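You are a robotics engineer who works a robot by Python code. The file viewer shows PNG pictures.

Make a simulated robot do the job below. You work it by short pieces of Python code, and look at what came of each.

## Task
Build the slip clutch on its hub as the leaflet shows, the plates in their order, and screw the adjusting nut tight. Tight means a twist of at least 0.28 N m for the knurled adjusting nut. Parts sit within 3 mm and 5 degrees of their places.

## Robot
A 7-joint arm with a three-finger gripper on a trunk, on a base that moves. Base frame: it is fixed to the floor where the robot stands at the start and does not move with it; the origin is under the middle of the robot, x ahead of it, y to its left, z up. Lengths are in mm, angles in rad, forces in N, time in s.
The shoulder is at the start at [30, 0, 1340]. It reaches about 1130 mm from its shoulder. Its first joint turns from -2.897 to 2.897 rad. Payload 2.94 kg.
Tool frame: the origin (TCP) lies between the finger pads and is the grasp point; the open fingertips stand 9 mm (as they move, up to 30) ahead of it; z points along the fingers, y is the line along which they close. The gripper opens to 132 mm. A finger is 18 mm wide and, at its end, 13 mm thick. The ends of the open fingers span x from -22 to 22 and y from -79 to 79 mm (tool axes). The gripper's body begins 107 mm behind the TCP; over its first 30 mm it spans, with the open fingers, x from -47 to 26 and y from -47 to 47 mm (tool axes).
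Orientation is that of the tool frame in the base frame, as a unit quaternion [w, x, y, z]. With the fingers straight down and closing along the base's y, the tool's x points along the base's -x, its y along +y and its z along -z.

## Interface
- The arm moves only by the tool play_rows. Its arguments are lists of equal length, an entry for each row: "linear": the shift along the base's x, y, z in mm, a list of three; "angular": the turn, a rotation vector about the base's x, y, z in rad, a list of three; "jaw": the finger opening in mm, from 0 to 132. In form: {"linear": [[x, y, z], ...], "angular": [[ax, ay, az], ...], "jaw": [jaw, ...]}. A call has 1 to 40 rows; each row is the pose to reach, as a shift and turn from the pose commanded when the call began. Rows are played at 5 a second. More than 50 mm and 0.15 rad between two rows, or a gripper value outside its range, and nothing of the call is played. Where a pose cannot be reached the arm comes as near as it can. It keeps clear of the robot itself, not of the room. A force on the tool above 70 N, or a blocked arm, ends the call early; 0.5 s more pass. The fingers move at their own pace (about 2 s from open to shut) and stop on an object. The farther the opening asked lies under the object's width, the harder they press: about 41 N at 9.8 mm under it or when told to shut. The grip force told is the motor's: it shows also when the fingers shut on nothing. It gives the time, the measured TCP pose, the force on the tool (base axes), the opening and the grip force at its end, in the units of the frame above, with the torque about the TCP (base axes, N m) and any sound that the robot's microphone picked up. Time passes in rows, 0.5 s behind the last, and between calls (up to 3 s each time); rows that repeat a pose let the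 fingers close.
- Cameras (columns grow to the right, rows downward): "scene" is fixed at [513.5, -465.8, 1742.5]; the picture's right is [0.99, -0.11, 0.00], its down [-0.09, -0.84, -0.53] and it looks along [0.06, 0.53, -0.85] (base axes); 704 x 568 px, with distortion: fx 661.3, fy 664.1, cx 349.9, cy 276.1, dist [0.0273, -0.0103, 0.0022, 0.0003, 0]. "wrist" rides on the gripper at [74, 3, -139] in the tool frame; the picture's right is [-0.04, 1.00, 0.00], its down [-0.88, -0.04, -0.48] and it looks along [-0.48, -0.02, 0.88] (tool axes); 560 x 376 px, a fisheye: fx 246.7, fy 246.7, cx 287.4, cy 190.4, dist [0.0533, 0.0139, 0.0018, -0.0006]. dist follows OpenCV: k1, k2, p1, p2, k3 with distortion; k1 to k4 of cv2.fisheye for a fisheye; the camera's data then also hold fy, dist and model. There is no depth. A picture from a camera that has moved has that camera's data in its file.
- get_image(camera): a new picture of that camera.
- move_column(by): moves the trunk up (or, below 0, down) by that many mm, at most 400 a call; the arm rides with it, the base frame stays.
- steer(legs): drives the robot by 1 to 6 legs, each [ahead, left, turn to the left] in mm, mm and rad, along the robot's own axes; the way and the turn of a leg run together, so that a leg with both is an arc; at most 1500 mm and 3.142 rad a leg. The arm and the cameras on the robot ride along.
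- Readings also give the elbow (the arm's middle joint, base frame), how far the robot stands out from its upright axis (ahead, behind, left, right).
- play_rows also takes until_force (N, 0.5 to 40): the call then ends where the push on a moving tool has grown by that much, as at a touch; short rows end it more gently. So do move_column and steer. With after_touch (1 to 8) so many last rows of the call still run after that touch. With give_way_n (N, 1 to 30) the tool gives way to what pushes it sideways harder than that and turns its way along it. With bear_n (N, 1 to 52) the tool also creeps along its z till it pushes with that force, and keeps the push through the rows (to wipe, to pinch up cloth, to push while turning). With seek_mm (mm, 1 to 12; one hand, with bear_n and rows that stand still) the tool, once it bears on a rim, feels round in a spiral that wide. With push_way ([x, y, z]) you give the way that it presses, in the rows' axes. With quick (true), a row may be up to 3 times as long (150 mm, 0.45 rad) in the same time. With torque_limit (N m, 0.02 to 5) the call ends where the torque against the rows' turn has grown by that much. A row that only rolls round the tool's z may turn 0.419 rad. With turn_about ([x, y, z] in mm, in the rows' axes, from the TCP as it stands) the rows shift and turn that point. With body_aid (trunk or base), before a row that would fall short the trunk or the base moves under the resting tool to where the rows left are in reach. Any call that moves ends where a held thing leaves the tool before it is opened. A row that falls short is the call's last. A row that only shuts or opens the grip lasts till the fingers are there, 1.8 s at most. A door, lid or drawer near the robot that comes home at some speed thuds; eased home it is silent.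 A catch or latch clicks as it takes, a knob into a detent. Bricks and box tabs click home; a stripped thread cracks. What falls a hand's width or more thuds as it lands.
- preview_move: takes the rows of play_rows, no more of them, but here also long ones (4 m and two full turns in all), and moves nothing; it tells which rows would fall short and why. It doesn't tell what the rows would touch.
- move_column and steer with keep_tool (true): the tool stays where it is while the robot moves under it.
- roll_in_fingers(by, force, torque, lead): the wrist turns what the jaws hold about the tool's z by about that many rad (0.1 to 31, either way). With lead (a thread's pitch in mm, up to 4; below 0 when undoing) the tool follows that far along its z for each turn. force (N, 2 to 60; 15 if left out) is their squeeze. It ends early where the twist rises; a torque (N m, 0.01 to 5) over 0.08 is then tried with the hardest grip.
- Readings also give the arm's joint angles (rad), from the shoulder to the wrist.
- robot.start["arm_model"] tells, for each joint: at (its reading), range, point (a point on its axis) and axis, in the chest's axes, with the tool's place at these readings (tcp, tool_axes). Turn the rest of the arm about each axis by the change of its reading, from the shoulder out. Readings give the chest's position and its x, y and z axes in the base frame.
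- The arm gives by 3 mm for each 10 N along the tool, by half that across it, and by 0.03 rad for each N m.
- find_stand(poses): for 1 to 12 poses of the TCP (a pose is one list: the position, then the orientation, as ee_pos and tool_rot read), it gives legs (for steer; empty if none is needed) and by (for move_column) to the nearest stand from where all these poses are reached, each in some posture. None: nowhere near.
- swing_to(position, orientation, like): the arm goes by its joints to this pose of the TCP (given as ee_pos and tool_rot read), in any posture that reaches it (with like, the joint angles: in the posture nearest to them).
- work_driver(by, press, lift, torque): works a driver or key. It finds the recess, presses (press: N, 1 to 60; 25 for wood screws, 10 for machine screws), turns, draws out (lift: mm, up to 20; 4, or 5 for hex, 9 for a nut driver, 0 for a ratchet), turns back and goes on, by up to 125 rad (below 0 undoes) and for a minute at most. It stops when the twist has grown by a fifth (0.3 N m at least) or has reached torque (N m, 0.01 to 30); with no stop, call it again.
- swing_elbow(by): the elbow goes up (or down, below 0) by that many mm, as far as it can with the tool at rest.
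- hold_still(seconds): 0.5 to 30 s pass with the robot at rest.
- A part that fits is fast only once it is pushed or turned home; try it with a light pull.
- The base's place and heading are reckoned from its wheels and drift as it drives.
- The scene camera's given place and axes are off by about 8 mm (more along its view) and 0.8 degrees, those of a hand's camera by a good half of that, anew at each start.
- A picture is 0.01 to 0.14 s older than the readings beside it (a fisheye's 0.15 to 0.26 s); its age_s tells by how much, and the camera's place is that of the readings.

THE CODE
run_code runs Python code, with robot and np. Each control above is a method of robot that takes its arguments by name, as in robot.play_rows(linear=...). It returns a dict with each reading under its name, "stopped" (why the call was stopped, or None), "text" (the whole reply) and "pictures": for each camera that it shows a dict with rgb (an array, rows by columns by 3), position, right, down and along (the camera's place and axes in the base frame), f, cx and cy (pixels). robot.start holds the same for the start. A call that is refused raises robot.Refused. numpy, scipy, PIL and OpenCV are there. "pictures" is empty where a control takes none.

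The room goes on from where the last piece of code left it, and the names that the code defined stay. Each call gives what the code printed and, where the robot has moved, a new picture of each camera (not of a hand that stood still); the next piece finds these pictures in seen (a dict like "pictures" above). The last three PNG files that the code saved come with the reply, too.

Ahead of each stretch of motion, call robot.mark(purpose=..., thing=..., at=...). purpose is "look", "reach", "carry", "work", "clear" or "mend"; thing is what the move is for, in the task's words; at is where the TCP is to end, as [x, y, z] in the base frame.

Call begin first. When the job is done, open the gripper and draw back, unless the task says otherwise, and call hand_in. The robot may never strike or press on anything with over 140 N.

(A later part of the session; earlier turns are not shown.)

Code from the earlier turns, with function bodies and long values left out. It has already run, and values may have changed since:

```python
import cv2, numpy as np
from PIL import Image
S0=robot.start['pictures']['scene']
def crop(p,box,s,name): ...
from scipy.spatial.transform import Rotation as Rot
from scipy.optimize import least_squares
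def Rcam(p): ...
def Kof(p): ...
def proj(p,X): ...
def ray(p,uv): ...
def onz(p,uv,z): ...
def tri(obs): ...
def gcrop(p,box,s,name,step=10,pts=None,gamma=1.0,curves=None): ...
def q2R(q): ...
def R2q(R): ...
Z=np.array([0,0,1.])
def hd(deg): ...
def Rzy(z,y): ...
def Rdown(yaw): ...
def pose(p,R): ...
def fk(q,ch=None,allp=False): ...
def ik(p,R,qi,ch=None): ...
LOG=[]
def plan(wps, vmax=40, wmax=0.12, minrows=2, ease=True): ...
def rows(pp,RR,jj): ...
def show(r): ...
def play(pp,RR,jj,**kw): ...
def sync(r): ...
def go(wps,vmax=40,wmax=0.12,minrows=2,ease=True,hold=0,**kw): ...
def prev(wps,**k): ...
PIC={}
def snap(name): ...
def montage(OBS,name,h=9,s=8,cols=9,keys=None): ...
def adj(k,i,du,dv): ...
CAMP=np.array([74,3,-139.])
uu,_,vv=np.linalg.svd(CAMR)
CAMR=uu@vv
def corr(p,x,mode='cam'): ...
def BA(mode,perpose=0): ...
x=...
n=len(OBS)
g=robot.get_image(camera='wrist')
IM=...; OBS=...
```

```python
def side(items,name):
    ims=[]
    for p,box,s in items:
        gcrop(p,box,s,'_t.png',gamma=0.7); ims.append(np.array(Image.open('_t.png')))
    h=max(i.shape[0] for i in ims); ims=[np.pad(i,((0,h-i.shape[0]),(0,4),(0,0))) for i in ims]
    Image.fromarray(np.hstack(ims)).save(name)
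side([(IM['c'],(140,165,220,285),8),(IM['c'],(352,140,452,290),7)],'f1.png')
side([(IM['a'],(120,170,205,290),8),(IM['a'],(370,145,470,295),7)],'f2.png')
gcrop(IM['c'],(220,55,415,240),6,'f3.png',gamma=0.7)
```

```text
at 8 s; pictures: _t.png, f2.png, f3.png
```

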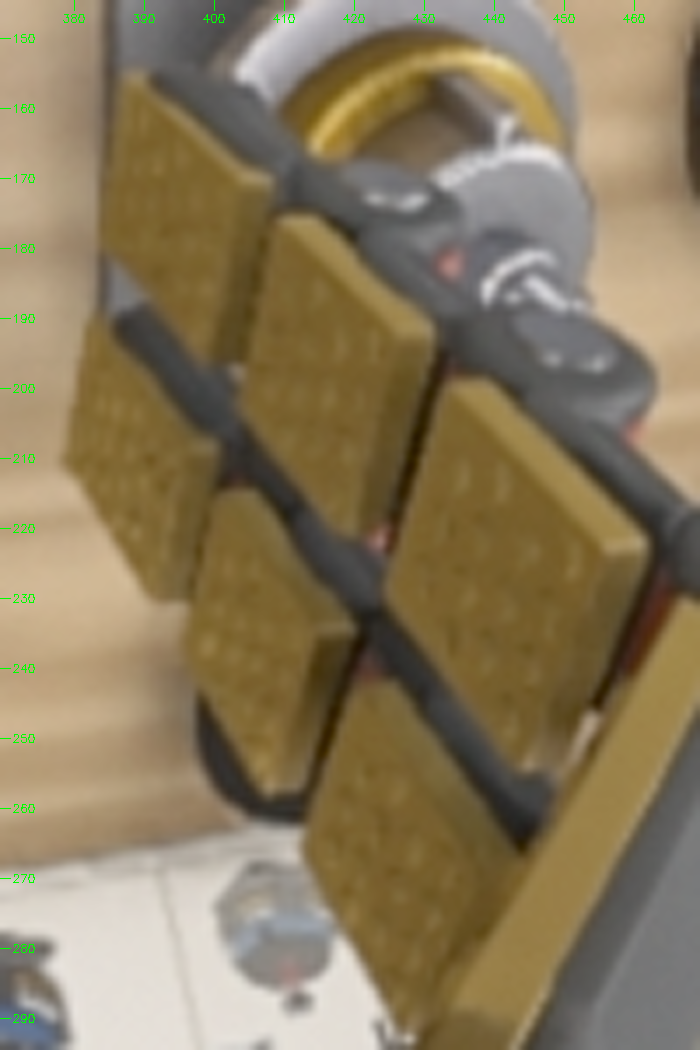

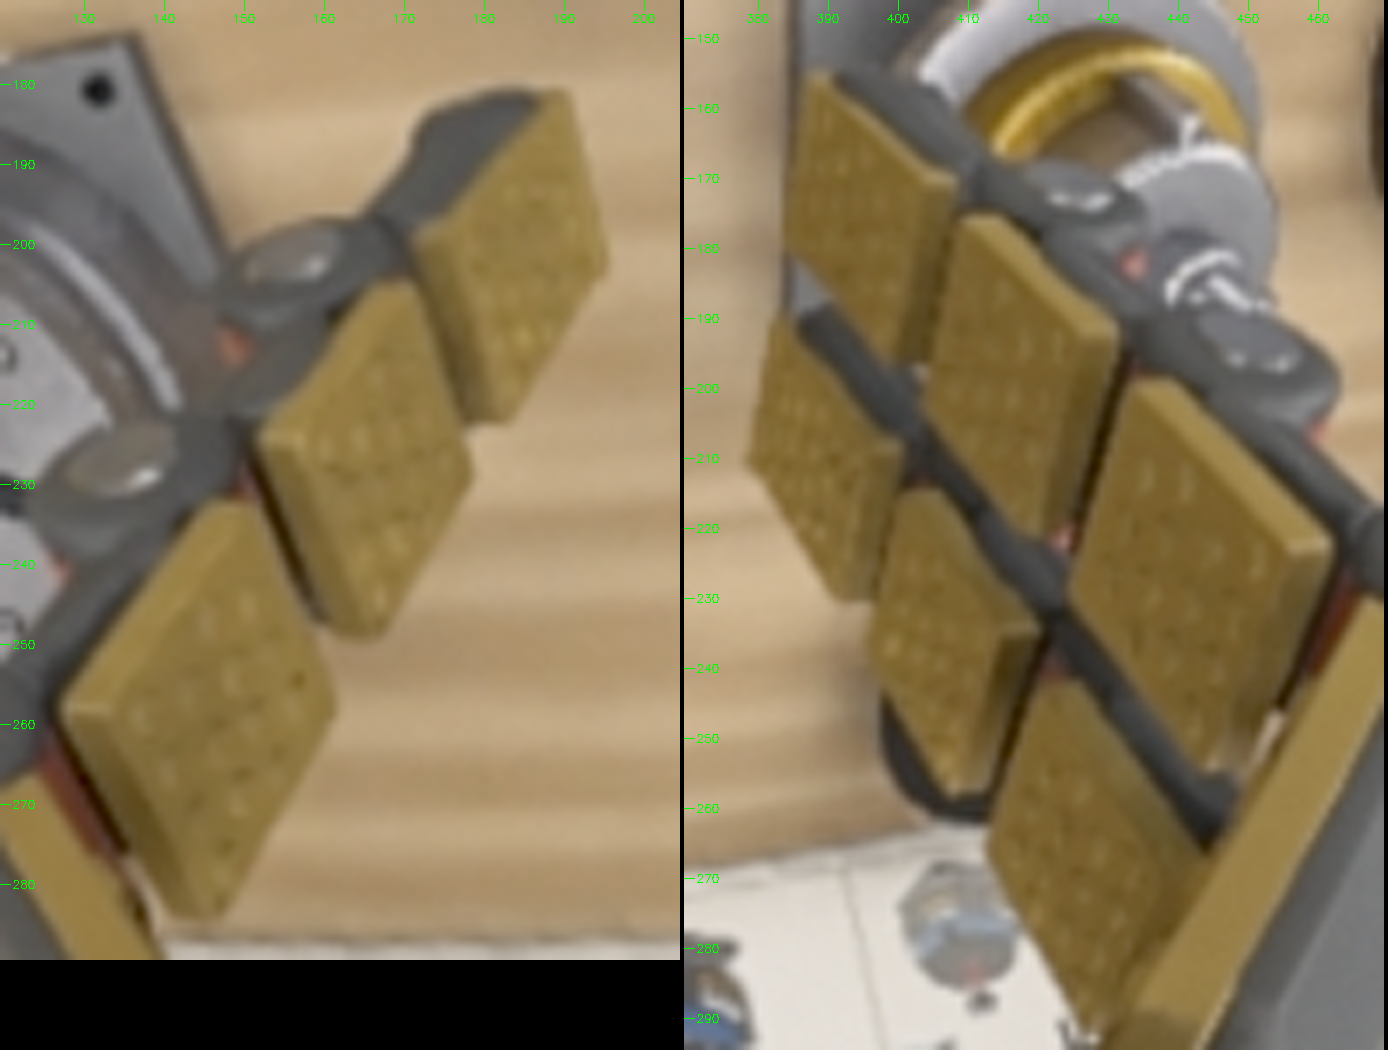

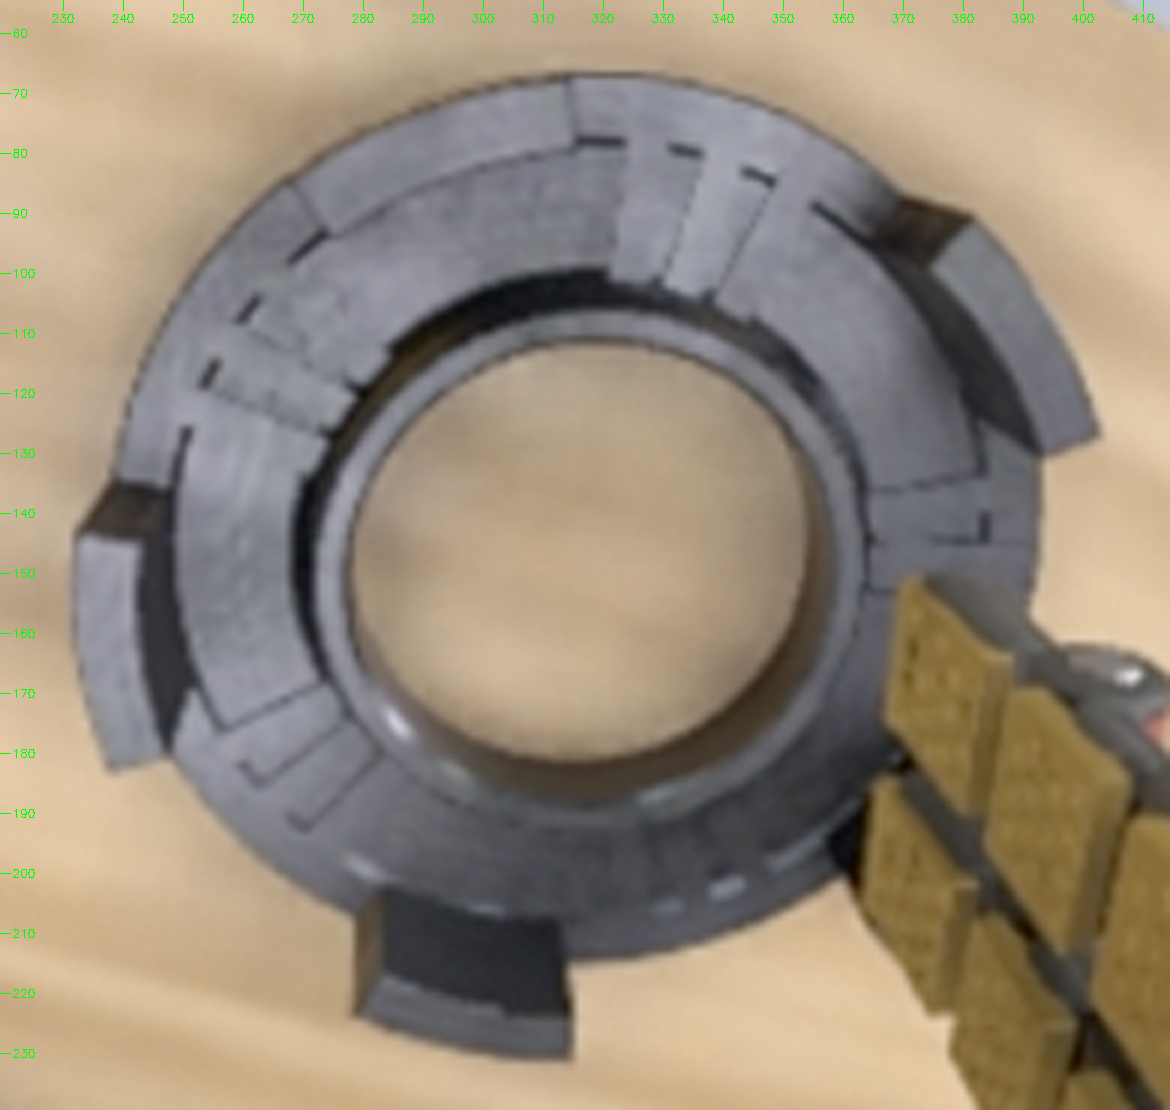

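```python
TC={k:v for k,v in IM['a'].items() if k not in('rgb','tR','tp')}; TC['position']=CAMP.copy(); TC['right'],TC['down'],TC['along']=CAMR
FP=[(-66,'Ltn',(190.5,180.8)),(-66,'Ltf',(195.7,203.3)),(-66,'Lbn',(174,198.5)),(-66,'Lbf',(183.3,222.3)),(-66,'L3bn',(132,258)),(-66,'L3bf',(147,284.5)),(-66,'L3tn',(150.7,232.5)),(-66,'L3tf',(161.7,258.3)),
(66,'Rtn',(386.8,155.3)),(66,'Rtf',(383.3,179.5)),(66,'Rbn',(404.5,170.5)),(66,'Rbf',(398.5,196)),(66,'Ftn',(382.3,190)),(66,'Ftf',(378.3,210.7)),(66,'Fbf',(392,230.3)),(66,'R3bn',(456,222.5)),(66,'R3tn',(433.5,199)),(66,'R3tf',(424,227.5)),
(56.5,'Rtn',(370,151)),(56.5,'Rtf',(367,175)),(56.5,'Ftn',(365.3,185)),(56.5,'Ftf',(363,206)),(-56.5,'Ltn',(207,174.5)),(-56.5,'Ltf',(210.7,196))]
def ony(p,uv,y):
    d=ray(p,uv)[0]; return p['position']+d*(y-p['position'][1])/d[1]
for y,n,uv in FP: print(n,ony(TC,uv,y).round(1),ony(corr(TC,x[6:12]),uv,y).round(1))
```

```text
Ltn [  6.1 -66.    5.4] [  8.6 -66.   11.9]
Ltf [-11.5 -66.    4.9] [ -9.2 -66.   11.5]
Lbn [  8.3 -66.  -22.3] [ 10.9 -66.  -16.5]
Lbf [-10.4 -66.  -19.9] [ -8.1 -66.  -13.9]
L3bn [  8.2 -66.  -72.6] [ 10.9 -66.  -67.7]
L3bf [ -9.2 -66.  -72.1] [ -6.7 -66.  -67.1]
L3tn [  7.6 -66.  -53.7] [ 10.2 -66.  -48.5]
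L3tf [ -9.5 -66.  -53.6] [ -7.1 -66.  -48.3]
Rtn [18.2 66.   7.3] [22.8 66.   8.3]
Rtf [ 0.2 66.   7.7] [ 5.2 66.   8.8]
Rbn [ 19.7  66.  -20.6] [ 24.1  66.  -18.9]
Rbf [  2.4  66.  -19. ] [  7.1  66.  -17.3]
Ftn [-7.5 66.   6.7] [-2.3 66.   7.8]
Ftf [-25.5  66.    7.9] [-20.  66.   9.]
Fbf [-22.4  66.  -20. ] [-17.3  66.  -18.3]
R3bn [ 20.9  66.  -72.3] [ 25.   66.  -69.6]
R3tn [ 20.5  66.  -53.5] [ 24.7  66.  -51.1]
R3tf [  3.9  66.  -52.4] [  8.3  66.  -50. ]
Rtn [18.6 56.5 14.7] [23.5 56.5 15. ]
Rtf [ 0.1 56.5 15.9] [ 5.4 56.5 16.2]
Ftn [-8.5 56.5 17.2] [-3.  56.5 17.5]
Ftf [-26.3  56.5  16.6] [-20.4  56.5  16.9]
Ltn [  6.3 -56.5  14.1] [  8.6 -56.5  21.2]
Ltf [-10.3 -56.5  12.6] [ -8.2 -56.5  19.7]
at 8 s; pictures: none, as the robot has not moved
```

```python
def fres(xw,z):
    # z: tip132, base off, 3t off, 3b off, tip113, halfwidth, centre offset
    c=corr(TC,xw); r=[]
    for y,n,uv in FP:
        xc={'L':0,'R':z[6],'F':-z[6]}[n[0]]+(z[5] if n[-1]=='n' else -z[5])
        zt=z[0] if abs(y)==66 else z[4]
        zz=zt-({'t':0,'b':z[1]}[n[1]] if n[1]!='3' else {'t':z[2],'b':z[3]}[n[2]])
        r+=list((proj(c,[xc,y,zz])[0]-uv)/0.7)
    return np.r_[r,(z[0]-9)/0.7,(z[5]-9)/0.3,(z[5]+z[6]-22)/0.5]
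r=least_squares(lambda v:np.r_[fres(v[:6],v[6:]),v[:3]/3.5,v[3:6]/6],np.r_[np.zeros(6),9,27,60,80,17,9,13],loss='soft_l1')
print(r.x.round(1),np.sqrt(np.diag(np.linalg.inv(r.jac.T@r.jac))).round(1),np.sqrt(np.mean(r.fun**2)))
def BA2(mode='cam',pp=np.array([.8,.8,.8,2,2,2])):
    keys=list(OBS); X0=np.array([tri([(IM[i],uv) for i,uv in OBS[k].items()])[0] for k in keys]); ws=[i for i in IM if i!='s']; o=12+3*len(keys)
    def cams(x):
        C={i:corr(IM[i],x[:6] if i=='s' else x[6:12],mode) for i in IM}
        for n,i in enumerate(ws): C[i]=corr(C[i],x[o+7+6*n:][:6])
        return C
    def f(x):
        C=cams(x); X=x[12:o].reshape(-1,3); r=[]
        for n,k in enumerate(keys):
            for i,uv in OBS[k].items(): r+=list((proj(C[i],X[n])[0]-uv)/0.3)
        r+=list(x[:3]/np.array([5,5,9]))+list(x[3:6]/10)+list(x[6:9]/3.5)+list(x[9:12]/6)+list(fres(x[6:12],x[o:o+7]))
        r+=list((x[o+7:].reshape(-1,6)/pp).ravel())
        return np.array(r)
    r=least_squares(f,np.r_[np.zeros(12),X0.ravel(),9,27,60,80,17,9,13,np.zeros(6*len(ws))],loss='soft_l1')
    cov=np.linalg.inv(r.jac.T@r.jac); n=sum(len(o) for o in OBS.values())*2
    print(mode,'cost',round(r.cost,1),'rms px',0.3*np.sqrt(np.mean(r.fun[:n]**2)).round(3),'scene',r.x[:6].round(1),'wrist',r.x[6:12].round(1),'sd',np.sqrt(np.diag(cov))[6:15].round(1),r.x[o:o+7].round(1))
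    print(r.x[o+7:].reshape(-1,6).round(1))
    return r.x,dict(zip(keys,r.x[12:o].reshape(-1,3))),cams(r.x)
for m in ('tool','cam'):
    x,PT,C=BA2(m); print({k:v.round(1).tolist() for k,v in PT.items()})
```

```text
[ -1.1   0.2   1.7 -24.2  -7.5   1.5   9.   25.6  59.2  78.2  17.5   8.6  12.8] [0.8 0.8 0.8 4.6 5.  1.8 0.7 0.6 0.6 0.6 1.  0.1 0.2] 1.1000316507676047
tool cost 50.4 rms px 0.1815 scene [  2.8 -15.7 -19.8   1.7  15.1  -3.6] wrist [ -0.4  -1.8   2.4 -11.3  -4.4   0. ] sd [0.4 0.7 0.9 3.8 2.3 1.6 1.3 1.2 1.6] [ 9.  25.1 58.3 77.  17.3  8.6 13. ]
[[-0.1  0.1 -0.2  4.3  0.1  0.4]
 [-0.3  0.1  0.6 -0.   0.7  0.9]
 [ 3.3  0.4  0.2  0.5 -2.3 -1.4]
 [-0.2 -1.8 -0.5 -0.4  0.5 -5.1]]
{'bolt1': [458.3, 110.9, 805.2], 'bolt2': [497.3, 8.9, 805.4], 'stud': [530.7, 80.7, 929.5], 'peg': [703.8, 191.1, 812.9], 'sp1': [615.2, 415.8, 820.8], 'sp2': [631.3, 373.4, 821.2], 'sp3': [656.0, 305.7, 821.2], 'strip': [580.4, 424.4, 794.4], 'above': [919.0, -59.3, 832.4], 'nut': [746.0, -53.9, 806.9], 'jawA': [811.8, -14.2, 821.1], 'jawB': [834.0, -34.0, 823.2]}
cam cost 50.0 rms px 0.1845 scene [  3.5 -15.7 -15.9   1.5  17.6  -4.5] wrist [ -0.5  -1.6   2.4 -12.8  -4.7  -0. ] sd [0.4 0.7 0.9 3.8 2.5 1.6 1.3 1.2 1.7] [ 9.  25.1 58.4 77.1 17.4  8.6 12.9]
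[[-0.   0.1 -0.4  2.6 -0.  -0.9]
 [-0.3  0.1  1.2 -0.1  0.9  0.4]
 [ 2.6  0.3  0.3  1.5 -2.2  0.3]
 [-0.2 -1.9 -0.7 -1.   0.5 -4.9]]
{'bolt1': [456.8, 110.5, 806.9], 'bolt2': [495.6, 8.9, 807.1], 'stud': [529.2, 80.5, 930.7], 'peg': [700.9, 190.0, 814.8], 'sp1': [612.6, 413.4, 822.9], 'sp2': [628.7, 371.4, 823.2], 'sp3': [653.4, 304.1, 823.0], 'strip': [578.0, 421.8, 796.8], 'above': [914.9, -59.1, 834.0], 'nut': [743.0, -53.7, 808.7], 'jawA': [808.3, -14.2, 822.8], 'jawB': [830.4, -33.9, 824.9]}
at 8 s; pictures: none, as the robot has not moved
```

```python
from scipy.ndimage import map_coordinates, gaussian_filter
XS=x[:6].copy(); XW=x[6:12].copy()
def cw(W): return corr(W,XW)
def cs(S): return corr(S,XS)
def circ(c,r,z,a0=0,a1=360,n=60):
    a=np.radians(np.linspace(a0,a1,n)); return np.c_[c[0]+r*np.cos(a),c[1]+r*np.sin(a),np.full(n,z)]
def snapedge(cam,uv,rng=2.0,gam=0.6):
    im=(cam['rgb']/255.)**gam
    t=np.gradient(uv,axis=0); t/=np.linalg.norm(t,axis=1)[:,None]+1e-9; nrm=np.c_[-t[:,1],t[:,0]]
    s=np.arange(-rng-1,rng+1.01,0.25); G=0
    for c in range(3):
        v=0
        for o in (-1,0,1):
            pts=uv[:,None,:]+nrm[:,None,:]*s[None,:,None]+t[:,None,:]*o*0.7
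            v=v+map_coordinates(im[:,:,c],[pts[...,1],pts[...,0]],order=3,mode='nearest')/3
        G=G+(v[:,4:]-v[:,:-4])**2
    G=np.sqrt(G); ss=s[2:-2]; k=np.argmax(G*np.exp(-(ss/(2*rng))**2),1); ok=(k>0)&(k<len(ss)-1); kk=np.clip(k,1,len(ss)-2); i=np.arange(len(uv))
    a,b,c=G[i,kk-1],G[i,kk],G[i,kk+1]; d=np.clip(0.5*(a-c)/(a-2*b+c-1e-9),-1,1)
    return uv+nrm*(ss[kk]+0.25*d)[:,None],nrm,np.where(ok,np.clip(b/0.12,0,1),0)
def efit(model,x0,sig,iters=(3,2,1.5,1.2),verbose=True):
    # model(x)-> list of (cam, Nx3 points)
    x0=np.array(x0,float);x=x0.copy();sig=np.array(sig,float)
    for rng in iters:
        T=[snapedge(c,proj(c,P),rng) for c,P in model(x)]
        def f(x): return np.r_[np.concatenate([((proj(c,P)-e)*n).sum(1)*w/0.4 for (c,P),(e,n,w) in zip(model(x),T)]),(x-x0)/sig]
        r=least_squares(f,x,loss='cauchy'); x=r.x
    if verbose: print('fit',x.round(1),'sd',np.sqrt(np.diag(np.linalg.pinv(r.jac.T@r.jac))).round(1),'med',np.median(np.abs(r.fun))*0.4)
    return x
def over(cam,curves,name,s=6,pad=12,gamma=0.7,box=None,pts=None):
    cu=[proj(cam,P) for P in curves]; A=np.vstack(cu); h,w=cam['rgb'].shape[:2]
    if box is None: box=(int(max(0,A[:,0].min()-pad)),int(max(0,A[:,1].min()-pad)),int(min(w,A[:,0].max()+pad)),int(min(h,A[:,1].max()+pad)))
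    s=min(s,1300/(box[2]-box[0]),1200/(box[3]-box[1]))
    gcrop(cam,box,s,name,curves=cu,gamma=gamma,pts=None if pts is None else proj(cam,pts))
# basket finger corners by hand: (scene, wrist c)
FC=[((280.3,163.5),None),((238.0,183),None)]
pairs={'F-49 a out':((318.8,219.5),(237.5,183)),'F-49 b out':((301.5,235),(232.5,143.5)),'F23 a out':((312.5,175),(315,231)),'F23 b out':((324,191),(278.5,224)),'F167 out a':((224.7,206),(381.5,91)),'F167 out b':((230,187.5),(403,126.7)),'F167 in a':((230.5,206.3),(374.5,98.5)),'F-49 b in':((297.5,231),(242.5,144))}
for k,(a,b) in pairs.items():
    X,e=tri([(C['s'],a),(C['c'],b)]); print(k,X.round(1),e)
def bask(x):
    c=x[:2];Ri,Rc,zc,Ro,zf,zb=x[2:8]
    return [(C['c'],circ(c,Ri,zc)),(C['s'],circ(c,Ri,zc)),(C['c'],circ(c,Rc,zc,130,310,30)),(C['s'],circ(c,Rc,zc,170,360,30)),(C['s'],circ(c,Ri,zb,30,140,20)),(C['c'],circ(c,Ri,zb,10,110,20)),
      (C['c'],circ(c,Ro,zf,-28,2,10)),(C['c'],circ(c,Ro,zf,42,72,10)),(C['s'],circ(c,Ro,zf,45,75,10)),(C['s'],circ(c,Ro,zf,115,148,10)),(C['s'],circ(c,Ro,zf,-28,2,10)),(C['c'],circ(c,Ro,zf,185,220,10)),(C['c'],circ(c,Ro,zf,260,290,10))]
xb=efit(bask,[455,280,43,48,815,87,805,797],[20,20,5,5,10,5,10,10],iters=(5,3,2,1.5,1.2))
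over(C['c'],[P for c,P in bask(xb)],'o1.png'); over(C['s'],[P for c,P in bask(xb)],'o2.png',s=9)
```

```text
F-49 a out [519.2 238.1 837.9] [array([-0.3,  0.3]), array([0. , 0.7])]
F-49 b out [487.1 210.2 836.1] [array([-0.2,  0.2]), array([-0.1,  0.5])]
F23 a out [516.3 343.8 834.8] [array([ 0., -0.]), array([-0. , -0.1])]
F23 b out [534.3 303.5 835.4] [array([ 0.1, -0.1]), array([-0. , -0.2])]
F167 out a [356.4 287.7 838.2] [array([0.2, 0. ]), array([ 0.2, -0.2])]
F167 out b [365.5 330.4 836.6] [array([ 0., -0.]), array([ 0., -0.])]
F167 in a [365.9 288.6 834.8] [array([ 0.1, -0. ]), array([ 0.1, -0.1])]
F-49 b in [480.8 218.4 837.6] [array([-0.2,  0.2]), array([-0.1,  0.5])]
fit [447.2 280.8  46.5  46.3 818.8  88.1 811.7 801.1] sd [0.1 0.2 0.1 0.2 0.4 0.2 0.6 0.6] med 0.34750962206256286
at 8 s; pictures: o1.png, o2.png
```

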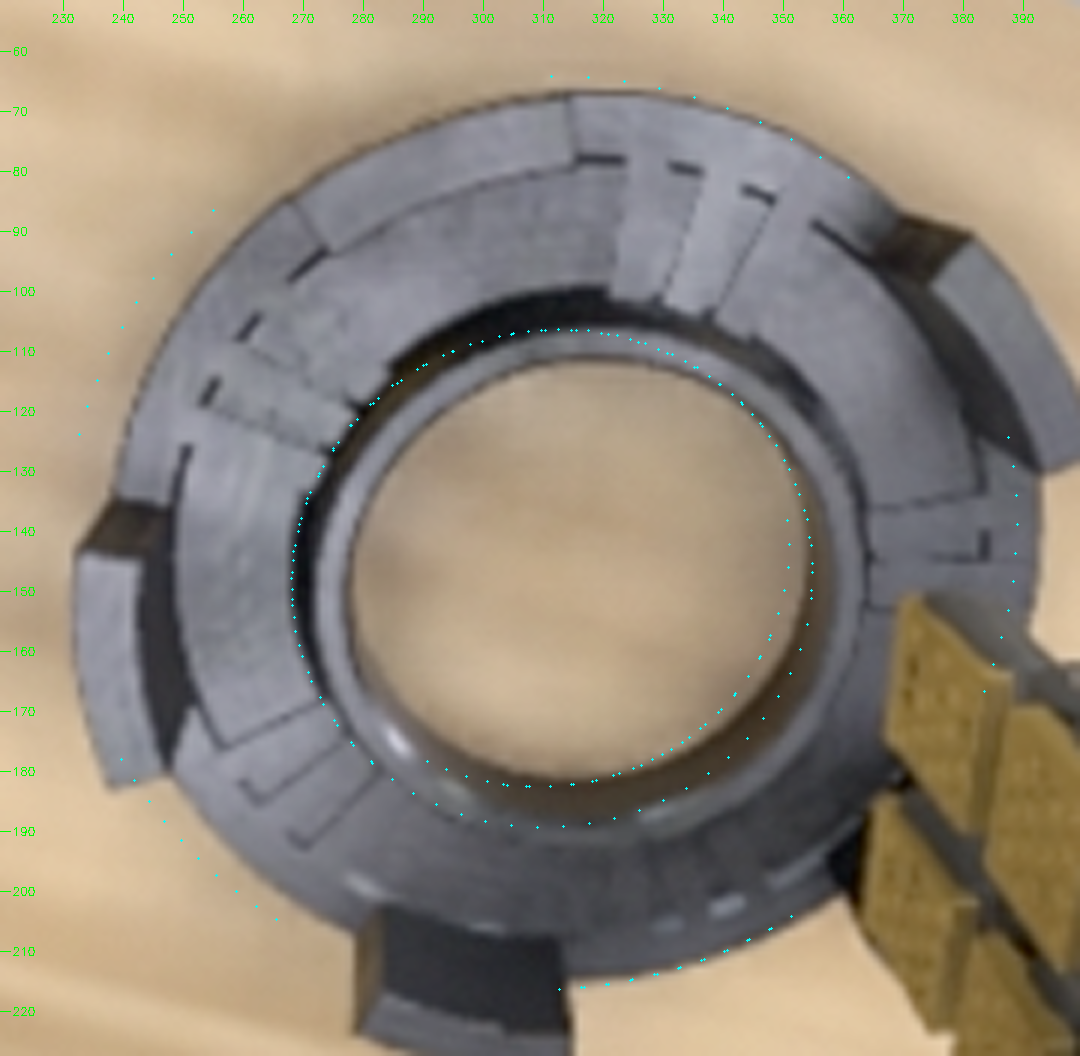

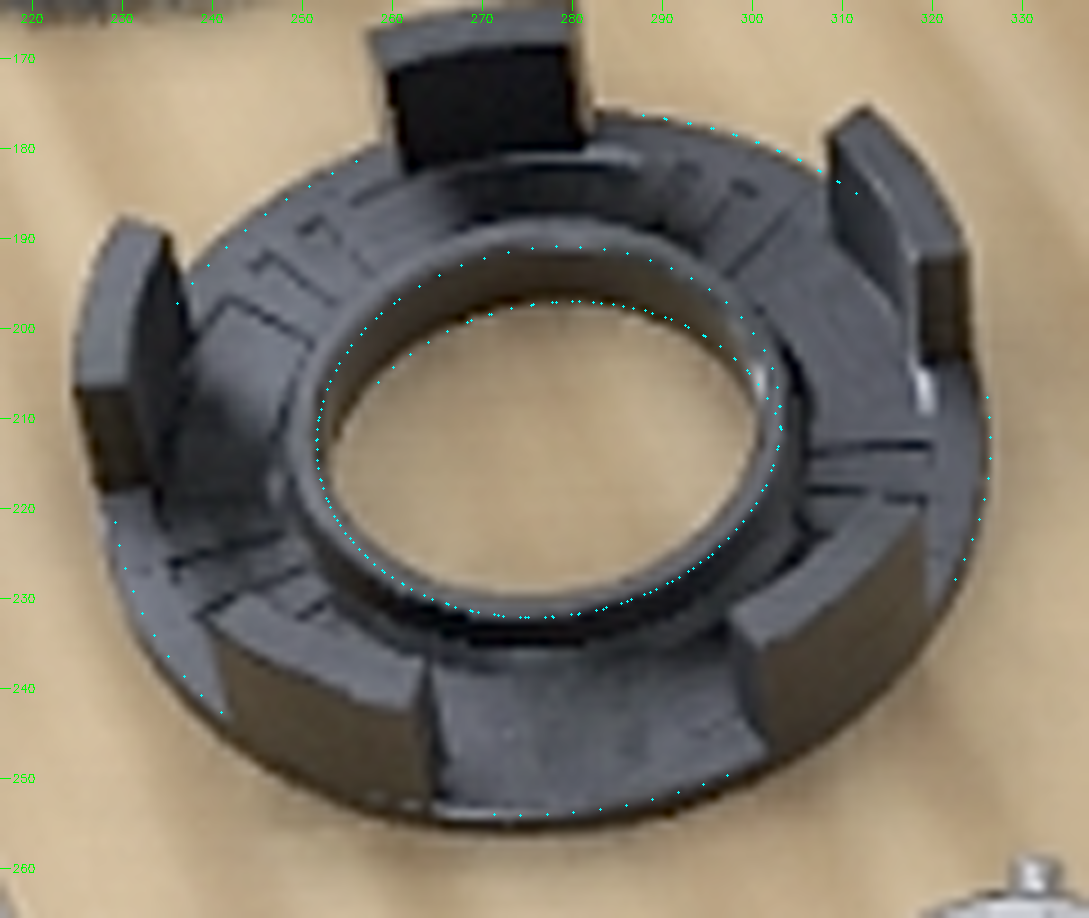

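```python
xb=efit(bask,[444.5,283,44,49,816,88,806,798],[20,20,5,5,10,5,10,10],iters=(2.5,2,1.5,1.2))
over(C['c'],[P for c,P in bask(xb)],'o1.png'); over(C['s'],[P for c,P in bask(xb)],'o2.png',s=9)
hp={'keyF top out':{'s':(308,289.5),'b':(306,171),'c':(76,73)},'keyR':{'s':(351.5,290),'b':(277,213.3)},'keyL':{'s':(331.5,259.5),'b':(331,213),'c':(104,147)}}
for k,o in hp.items(): print(k,tri([(C[i],uv) for i,uv in o.items()]))
side([(IM['c'],(30,30,200,170),8)],'o3.png')
```

```text
fit [445.  286.6  45.   50.3 816.8  87.7 807.2 795.6] sd [0.1 0.4 0.1 0.2 0.5 0.4 1.  0.6] med 0.23312128399986953
keyF top out (array([492.523,  65.944, 893.327]), [array([-0.1, -0.1]), array([-0.3,  0. ]), array([ 0.2, -0. ])])
keyR (array([558.486,  56.936, 892.113]), [array([-0.3,  0.6]), array([0.4, 0.7])])
keyL (array([533.423, 117.429, 893.191]), [array([-0. , -0.5]), array([-0.8,  0.6]), array([ 0.7, -1.2])])
at 8 s; pictures: o2.png, _t.png, o3.png
```

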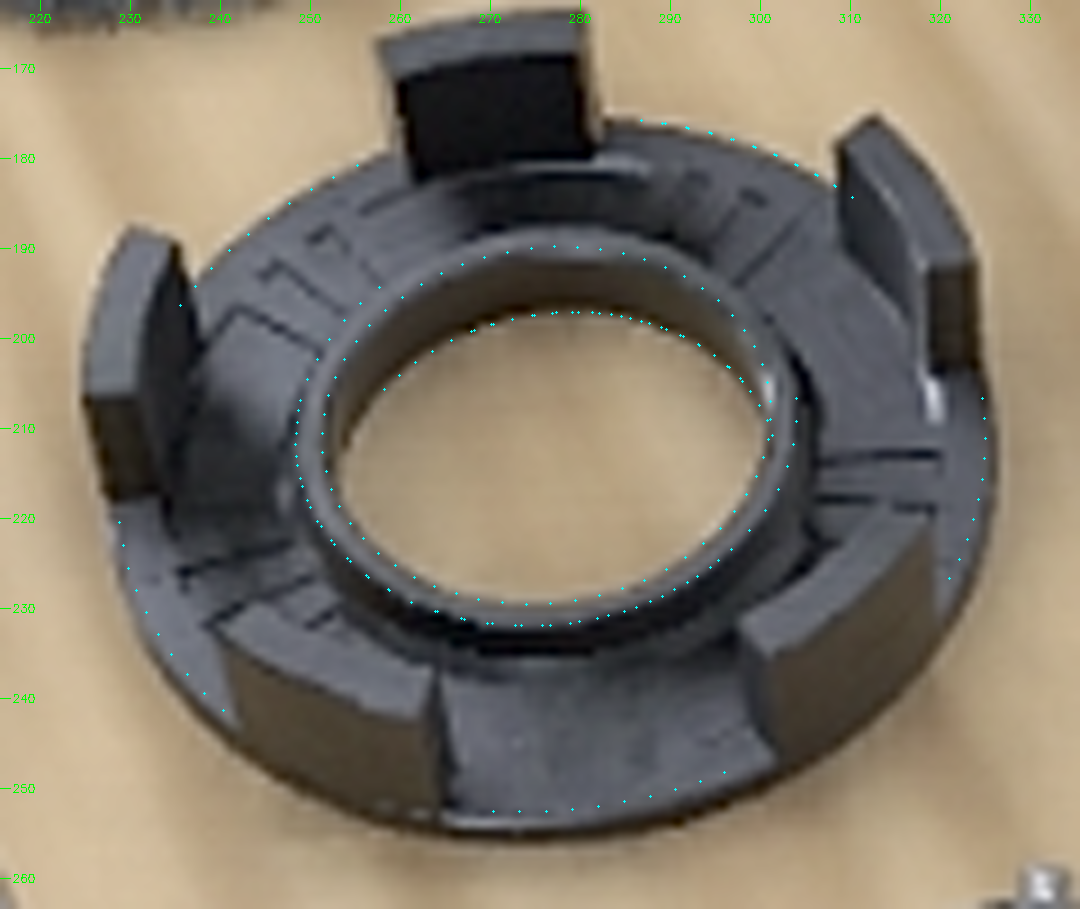

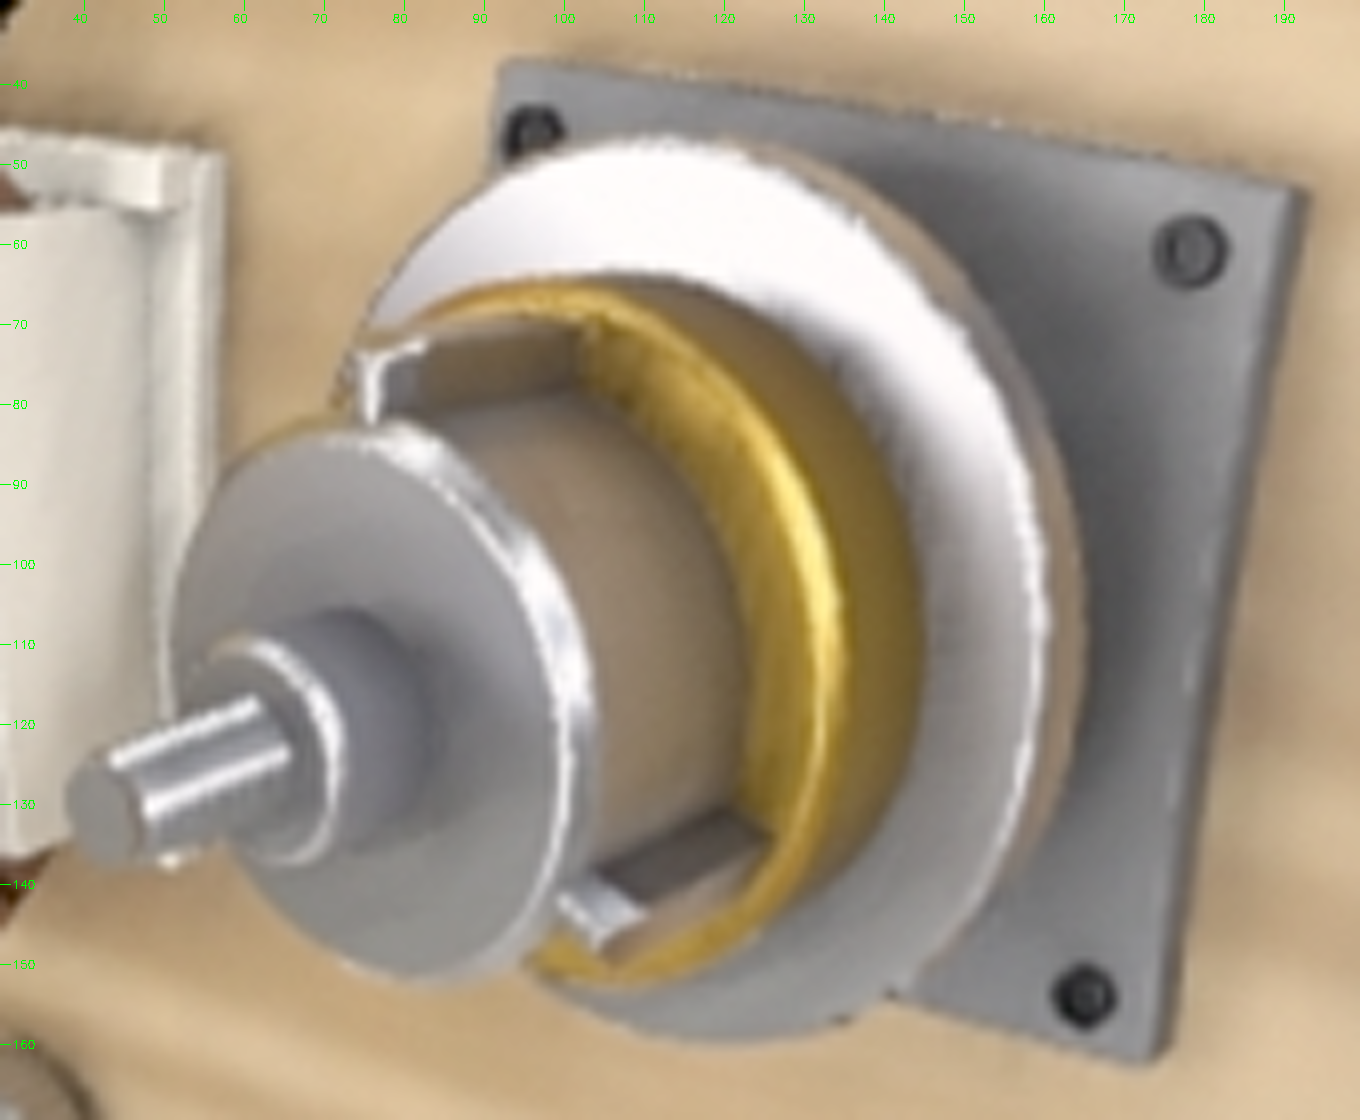

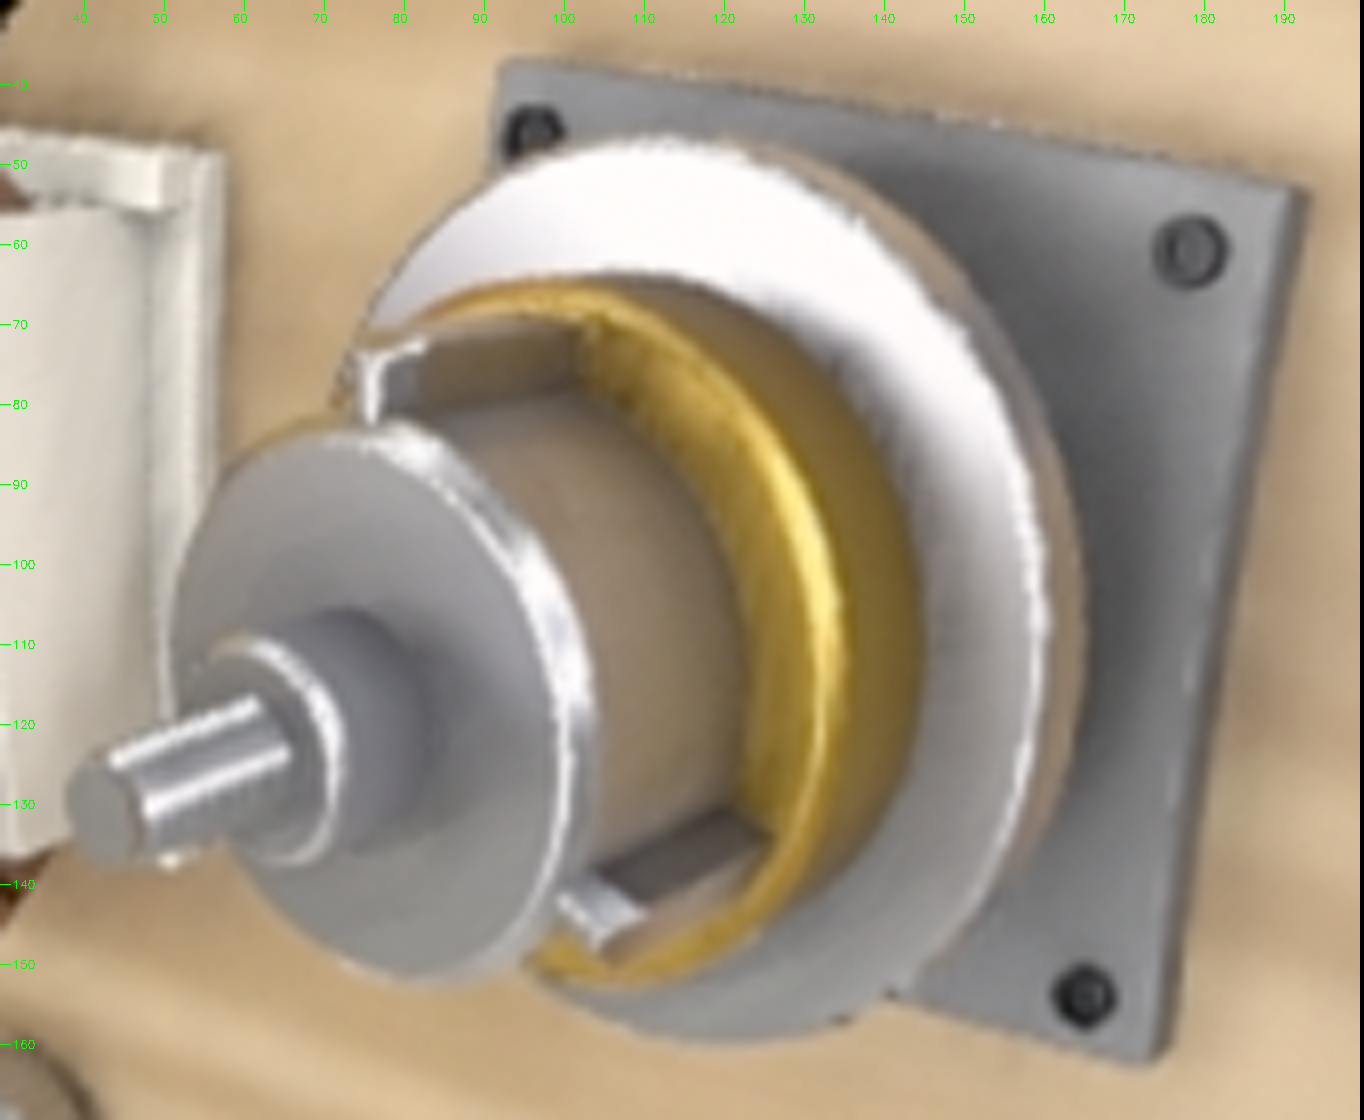

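```python
def hubm(x,CC=None):
    CC=CC or C
    c=x[:2];Rf,zf,Rb,zb,Rh,zh,Rs,zs=x[2:10]; o=[]
    o+=[(CC['s'],circ(c,Rf,zf,140,390,50)),(CC['s'],circ(c,Rb,zb,150,210,12)),(CC['s'],circ(c,Rb,zb,-30,20,12)),(CC['s'],circ(c,Rb,zf,220,320,20)),(CC['s'],circ(c,Rh,zh,0,360,40))]
    o+=[(CC['b'],circ(c,Rf,zf,80,320,50)),(CC['b'],circ(c,Rb,zb,95,310,40)),(CC['b'],circ(c,Rb,zf,160,240,20)),(CC['b'],circ(c,Rh,zh,-120,160,40))]
    o+=[(CC['c'],circ(c,Rf,zf,10,240,50)),(CC['c'],circ(c,Rb,zb,40,220,40)),(CC['c'],circ(c,Rb,zf,70,180,20)),(CC['c'],circ(c,Rh,zh,0,360,40))]
    o+=[(CC[k],circ(c,Rs,zs,0,360,20)) for k in 'sbc']
    return o
xh=efit(hubm,[528.3,80.2,58,842,43.5,862,29.5,896,10.5,908],[5,5,5,10,5,10,5,10,3,10],iters=(3,2.5,2,1.5,1.2))
cur=[circ(xh[:2],xh[2+2*i],xh[3+2*i]) for i in range(4)]+[circ(xh[:2],xh[4],xh[3])]
over(C['c'],cur,'o1.png',s=8);over(C['s'],cur,'o2.png',s=10);over(C['b'],cur,'o3.png',s=9)
```

```text
fit [527.7  79.9  59.6 841.9  43.5 862.6  29.7 894.2  10.8 908.5] sd [0.1 0.1 0.1 0.2 0.1 0.3 0.1 0.2 0.1 0.3] med 0.2793576427642619
at 8 s; pictures: o1.png, o2.png, o3.png
```

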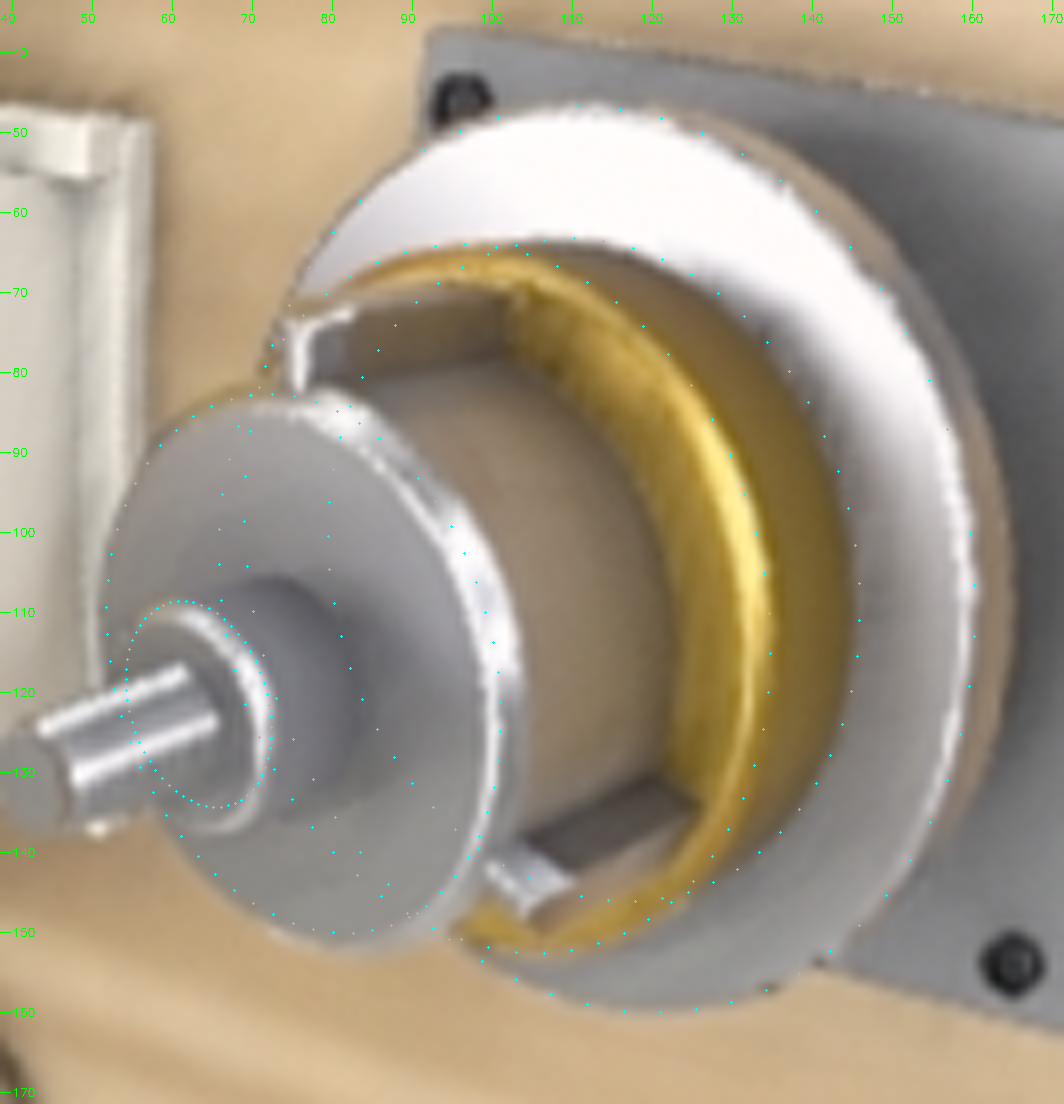

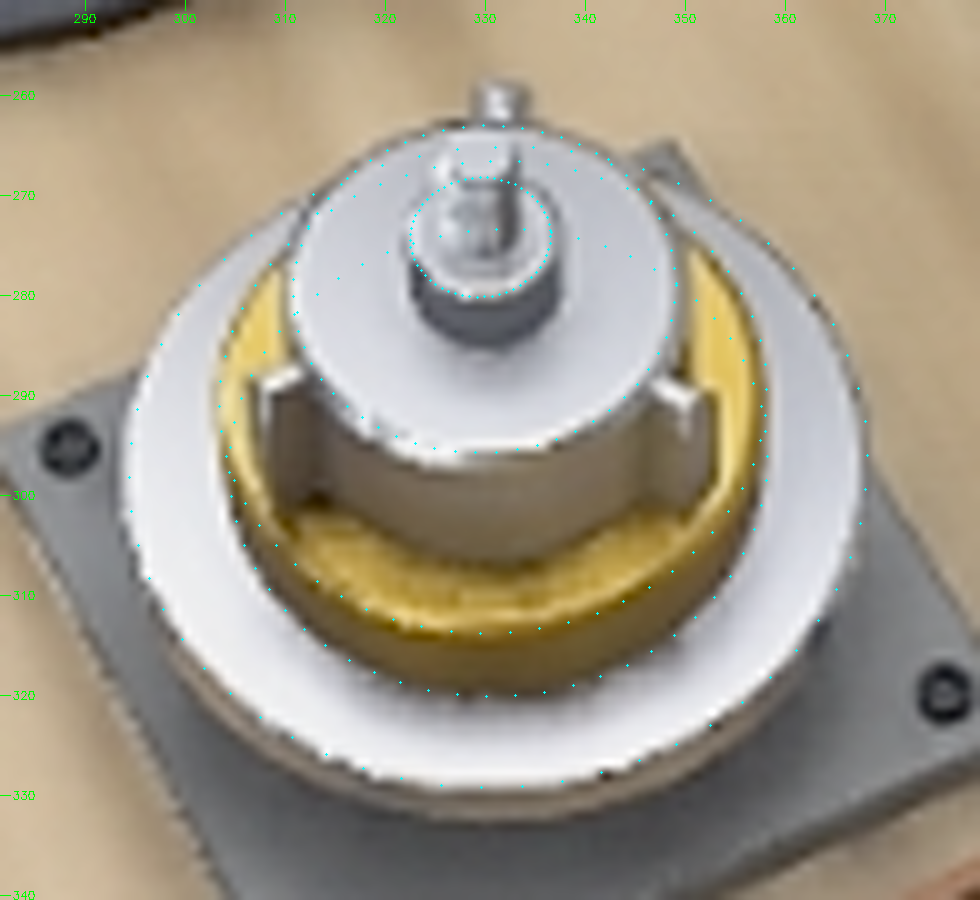

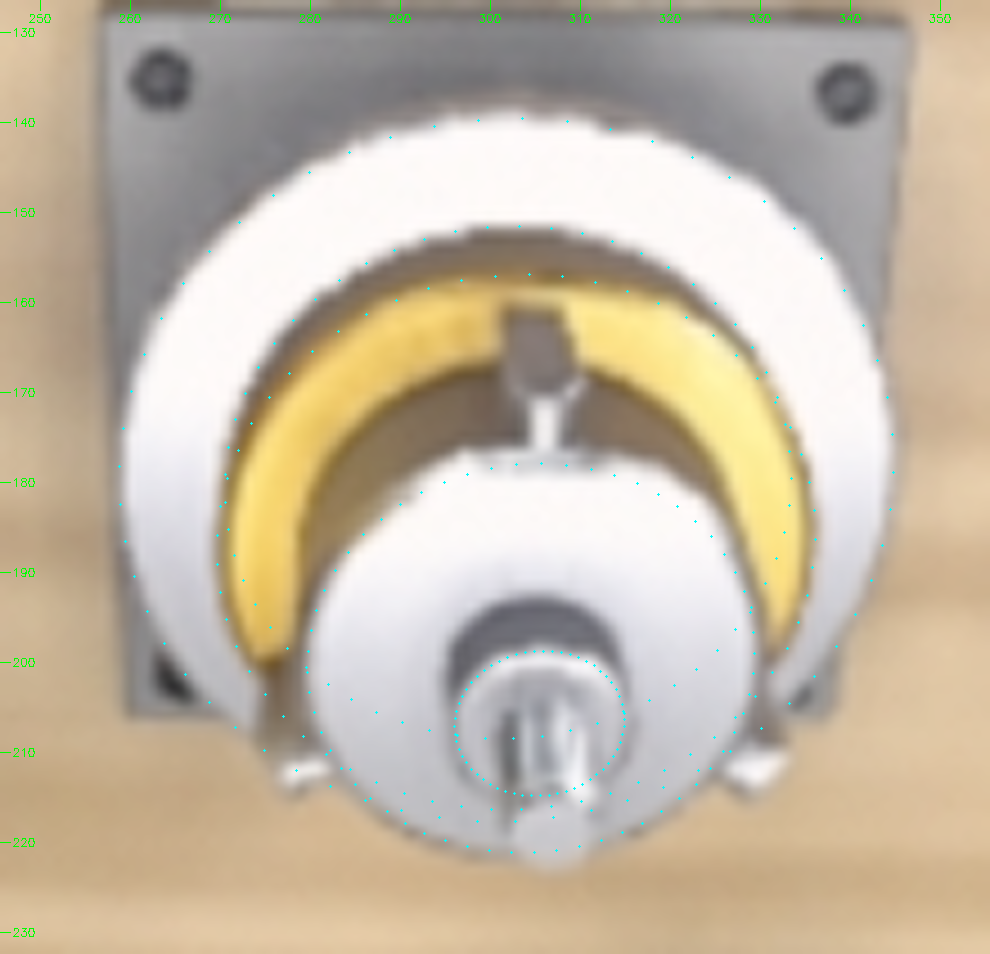

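```python
HUB=np.array([527.9,80.0,0]); U=hd(21);T=hd(111)
def utz(X): X=np.array(X)-HUB; return np.array([X@U,X@T,X[...,2]]).T
def xyz(u,t,z): return HUB+u*U+t*T+z*Z
gcrop(IM['a'],(225,140,375,275),9,'o1.png',gamma=0.7)
gcrop(IM['b'],(45,130,230,275),7,'o2.png',gamma=0.6)
gcrop(S0,(330,315,505,520),6.5,'o3.png',gamma=0.6)
```

```text
at 8 s; pictures: o1.png, o2.png, o3.png
```

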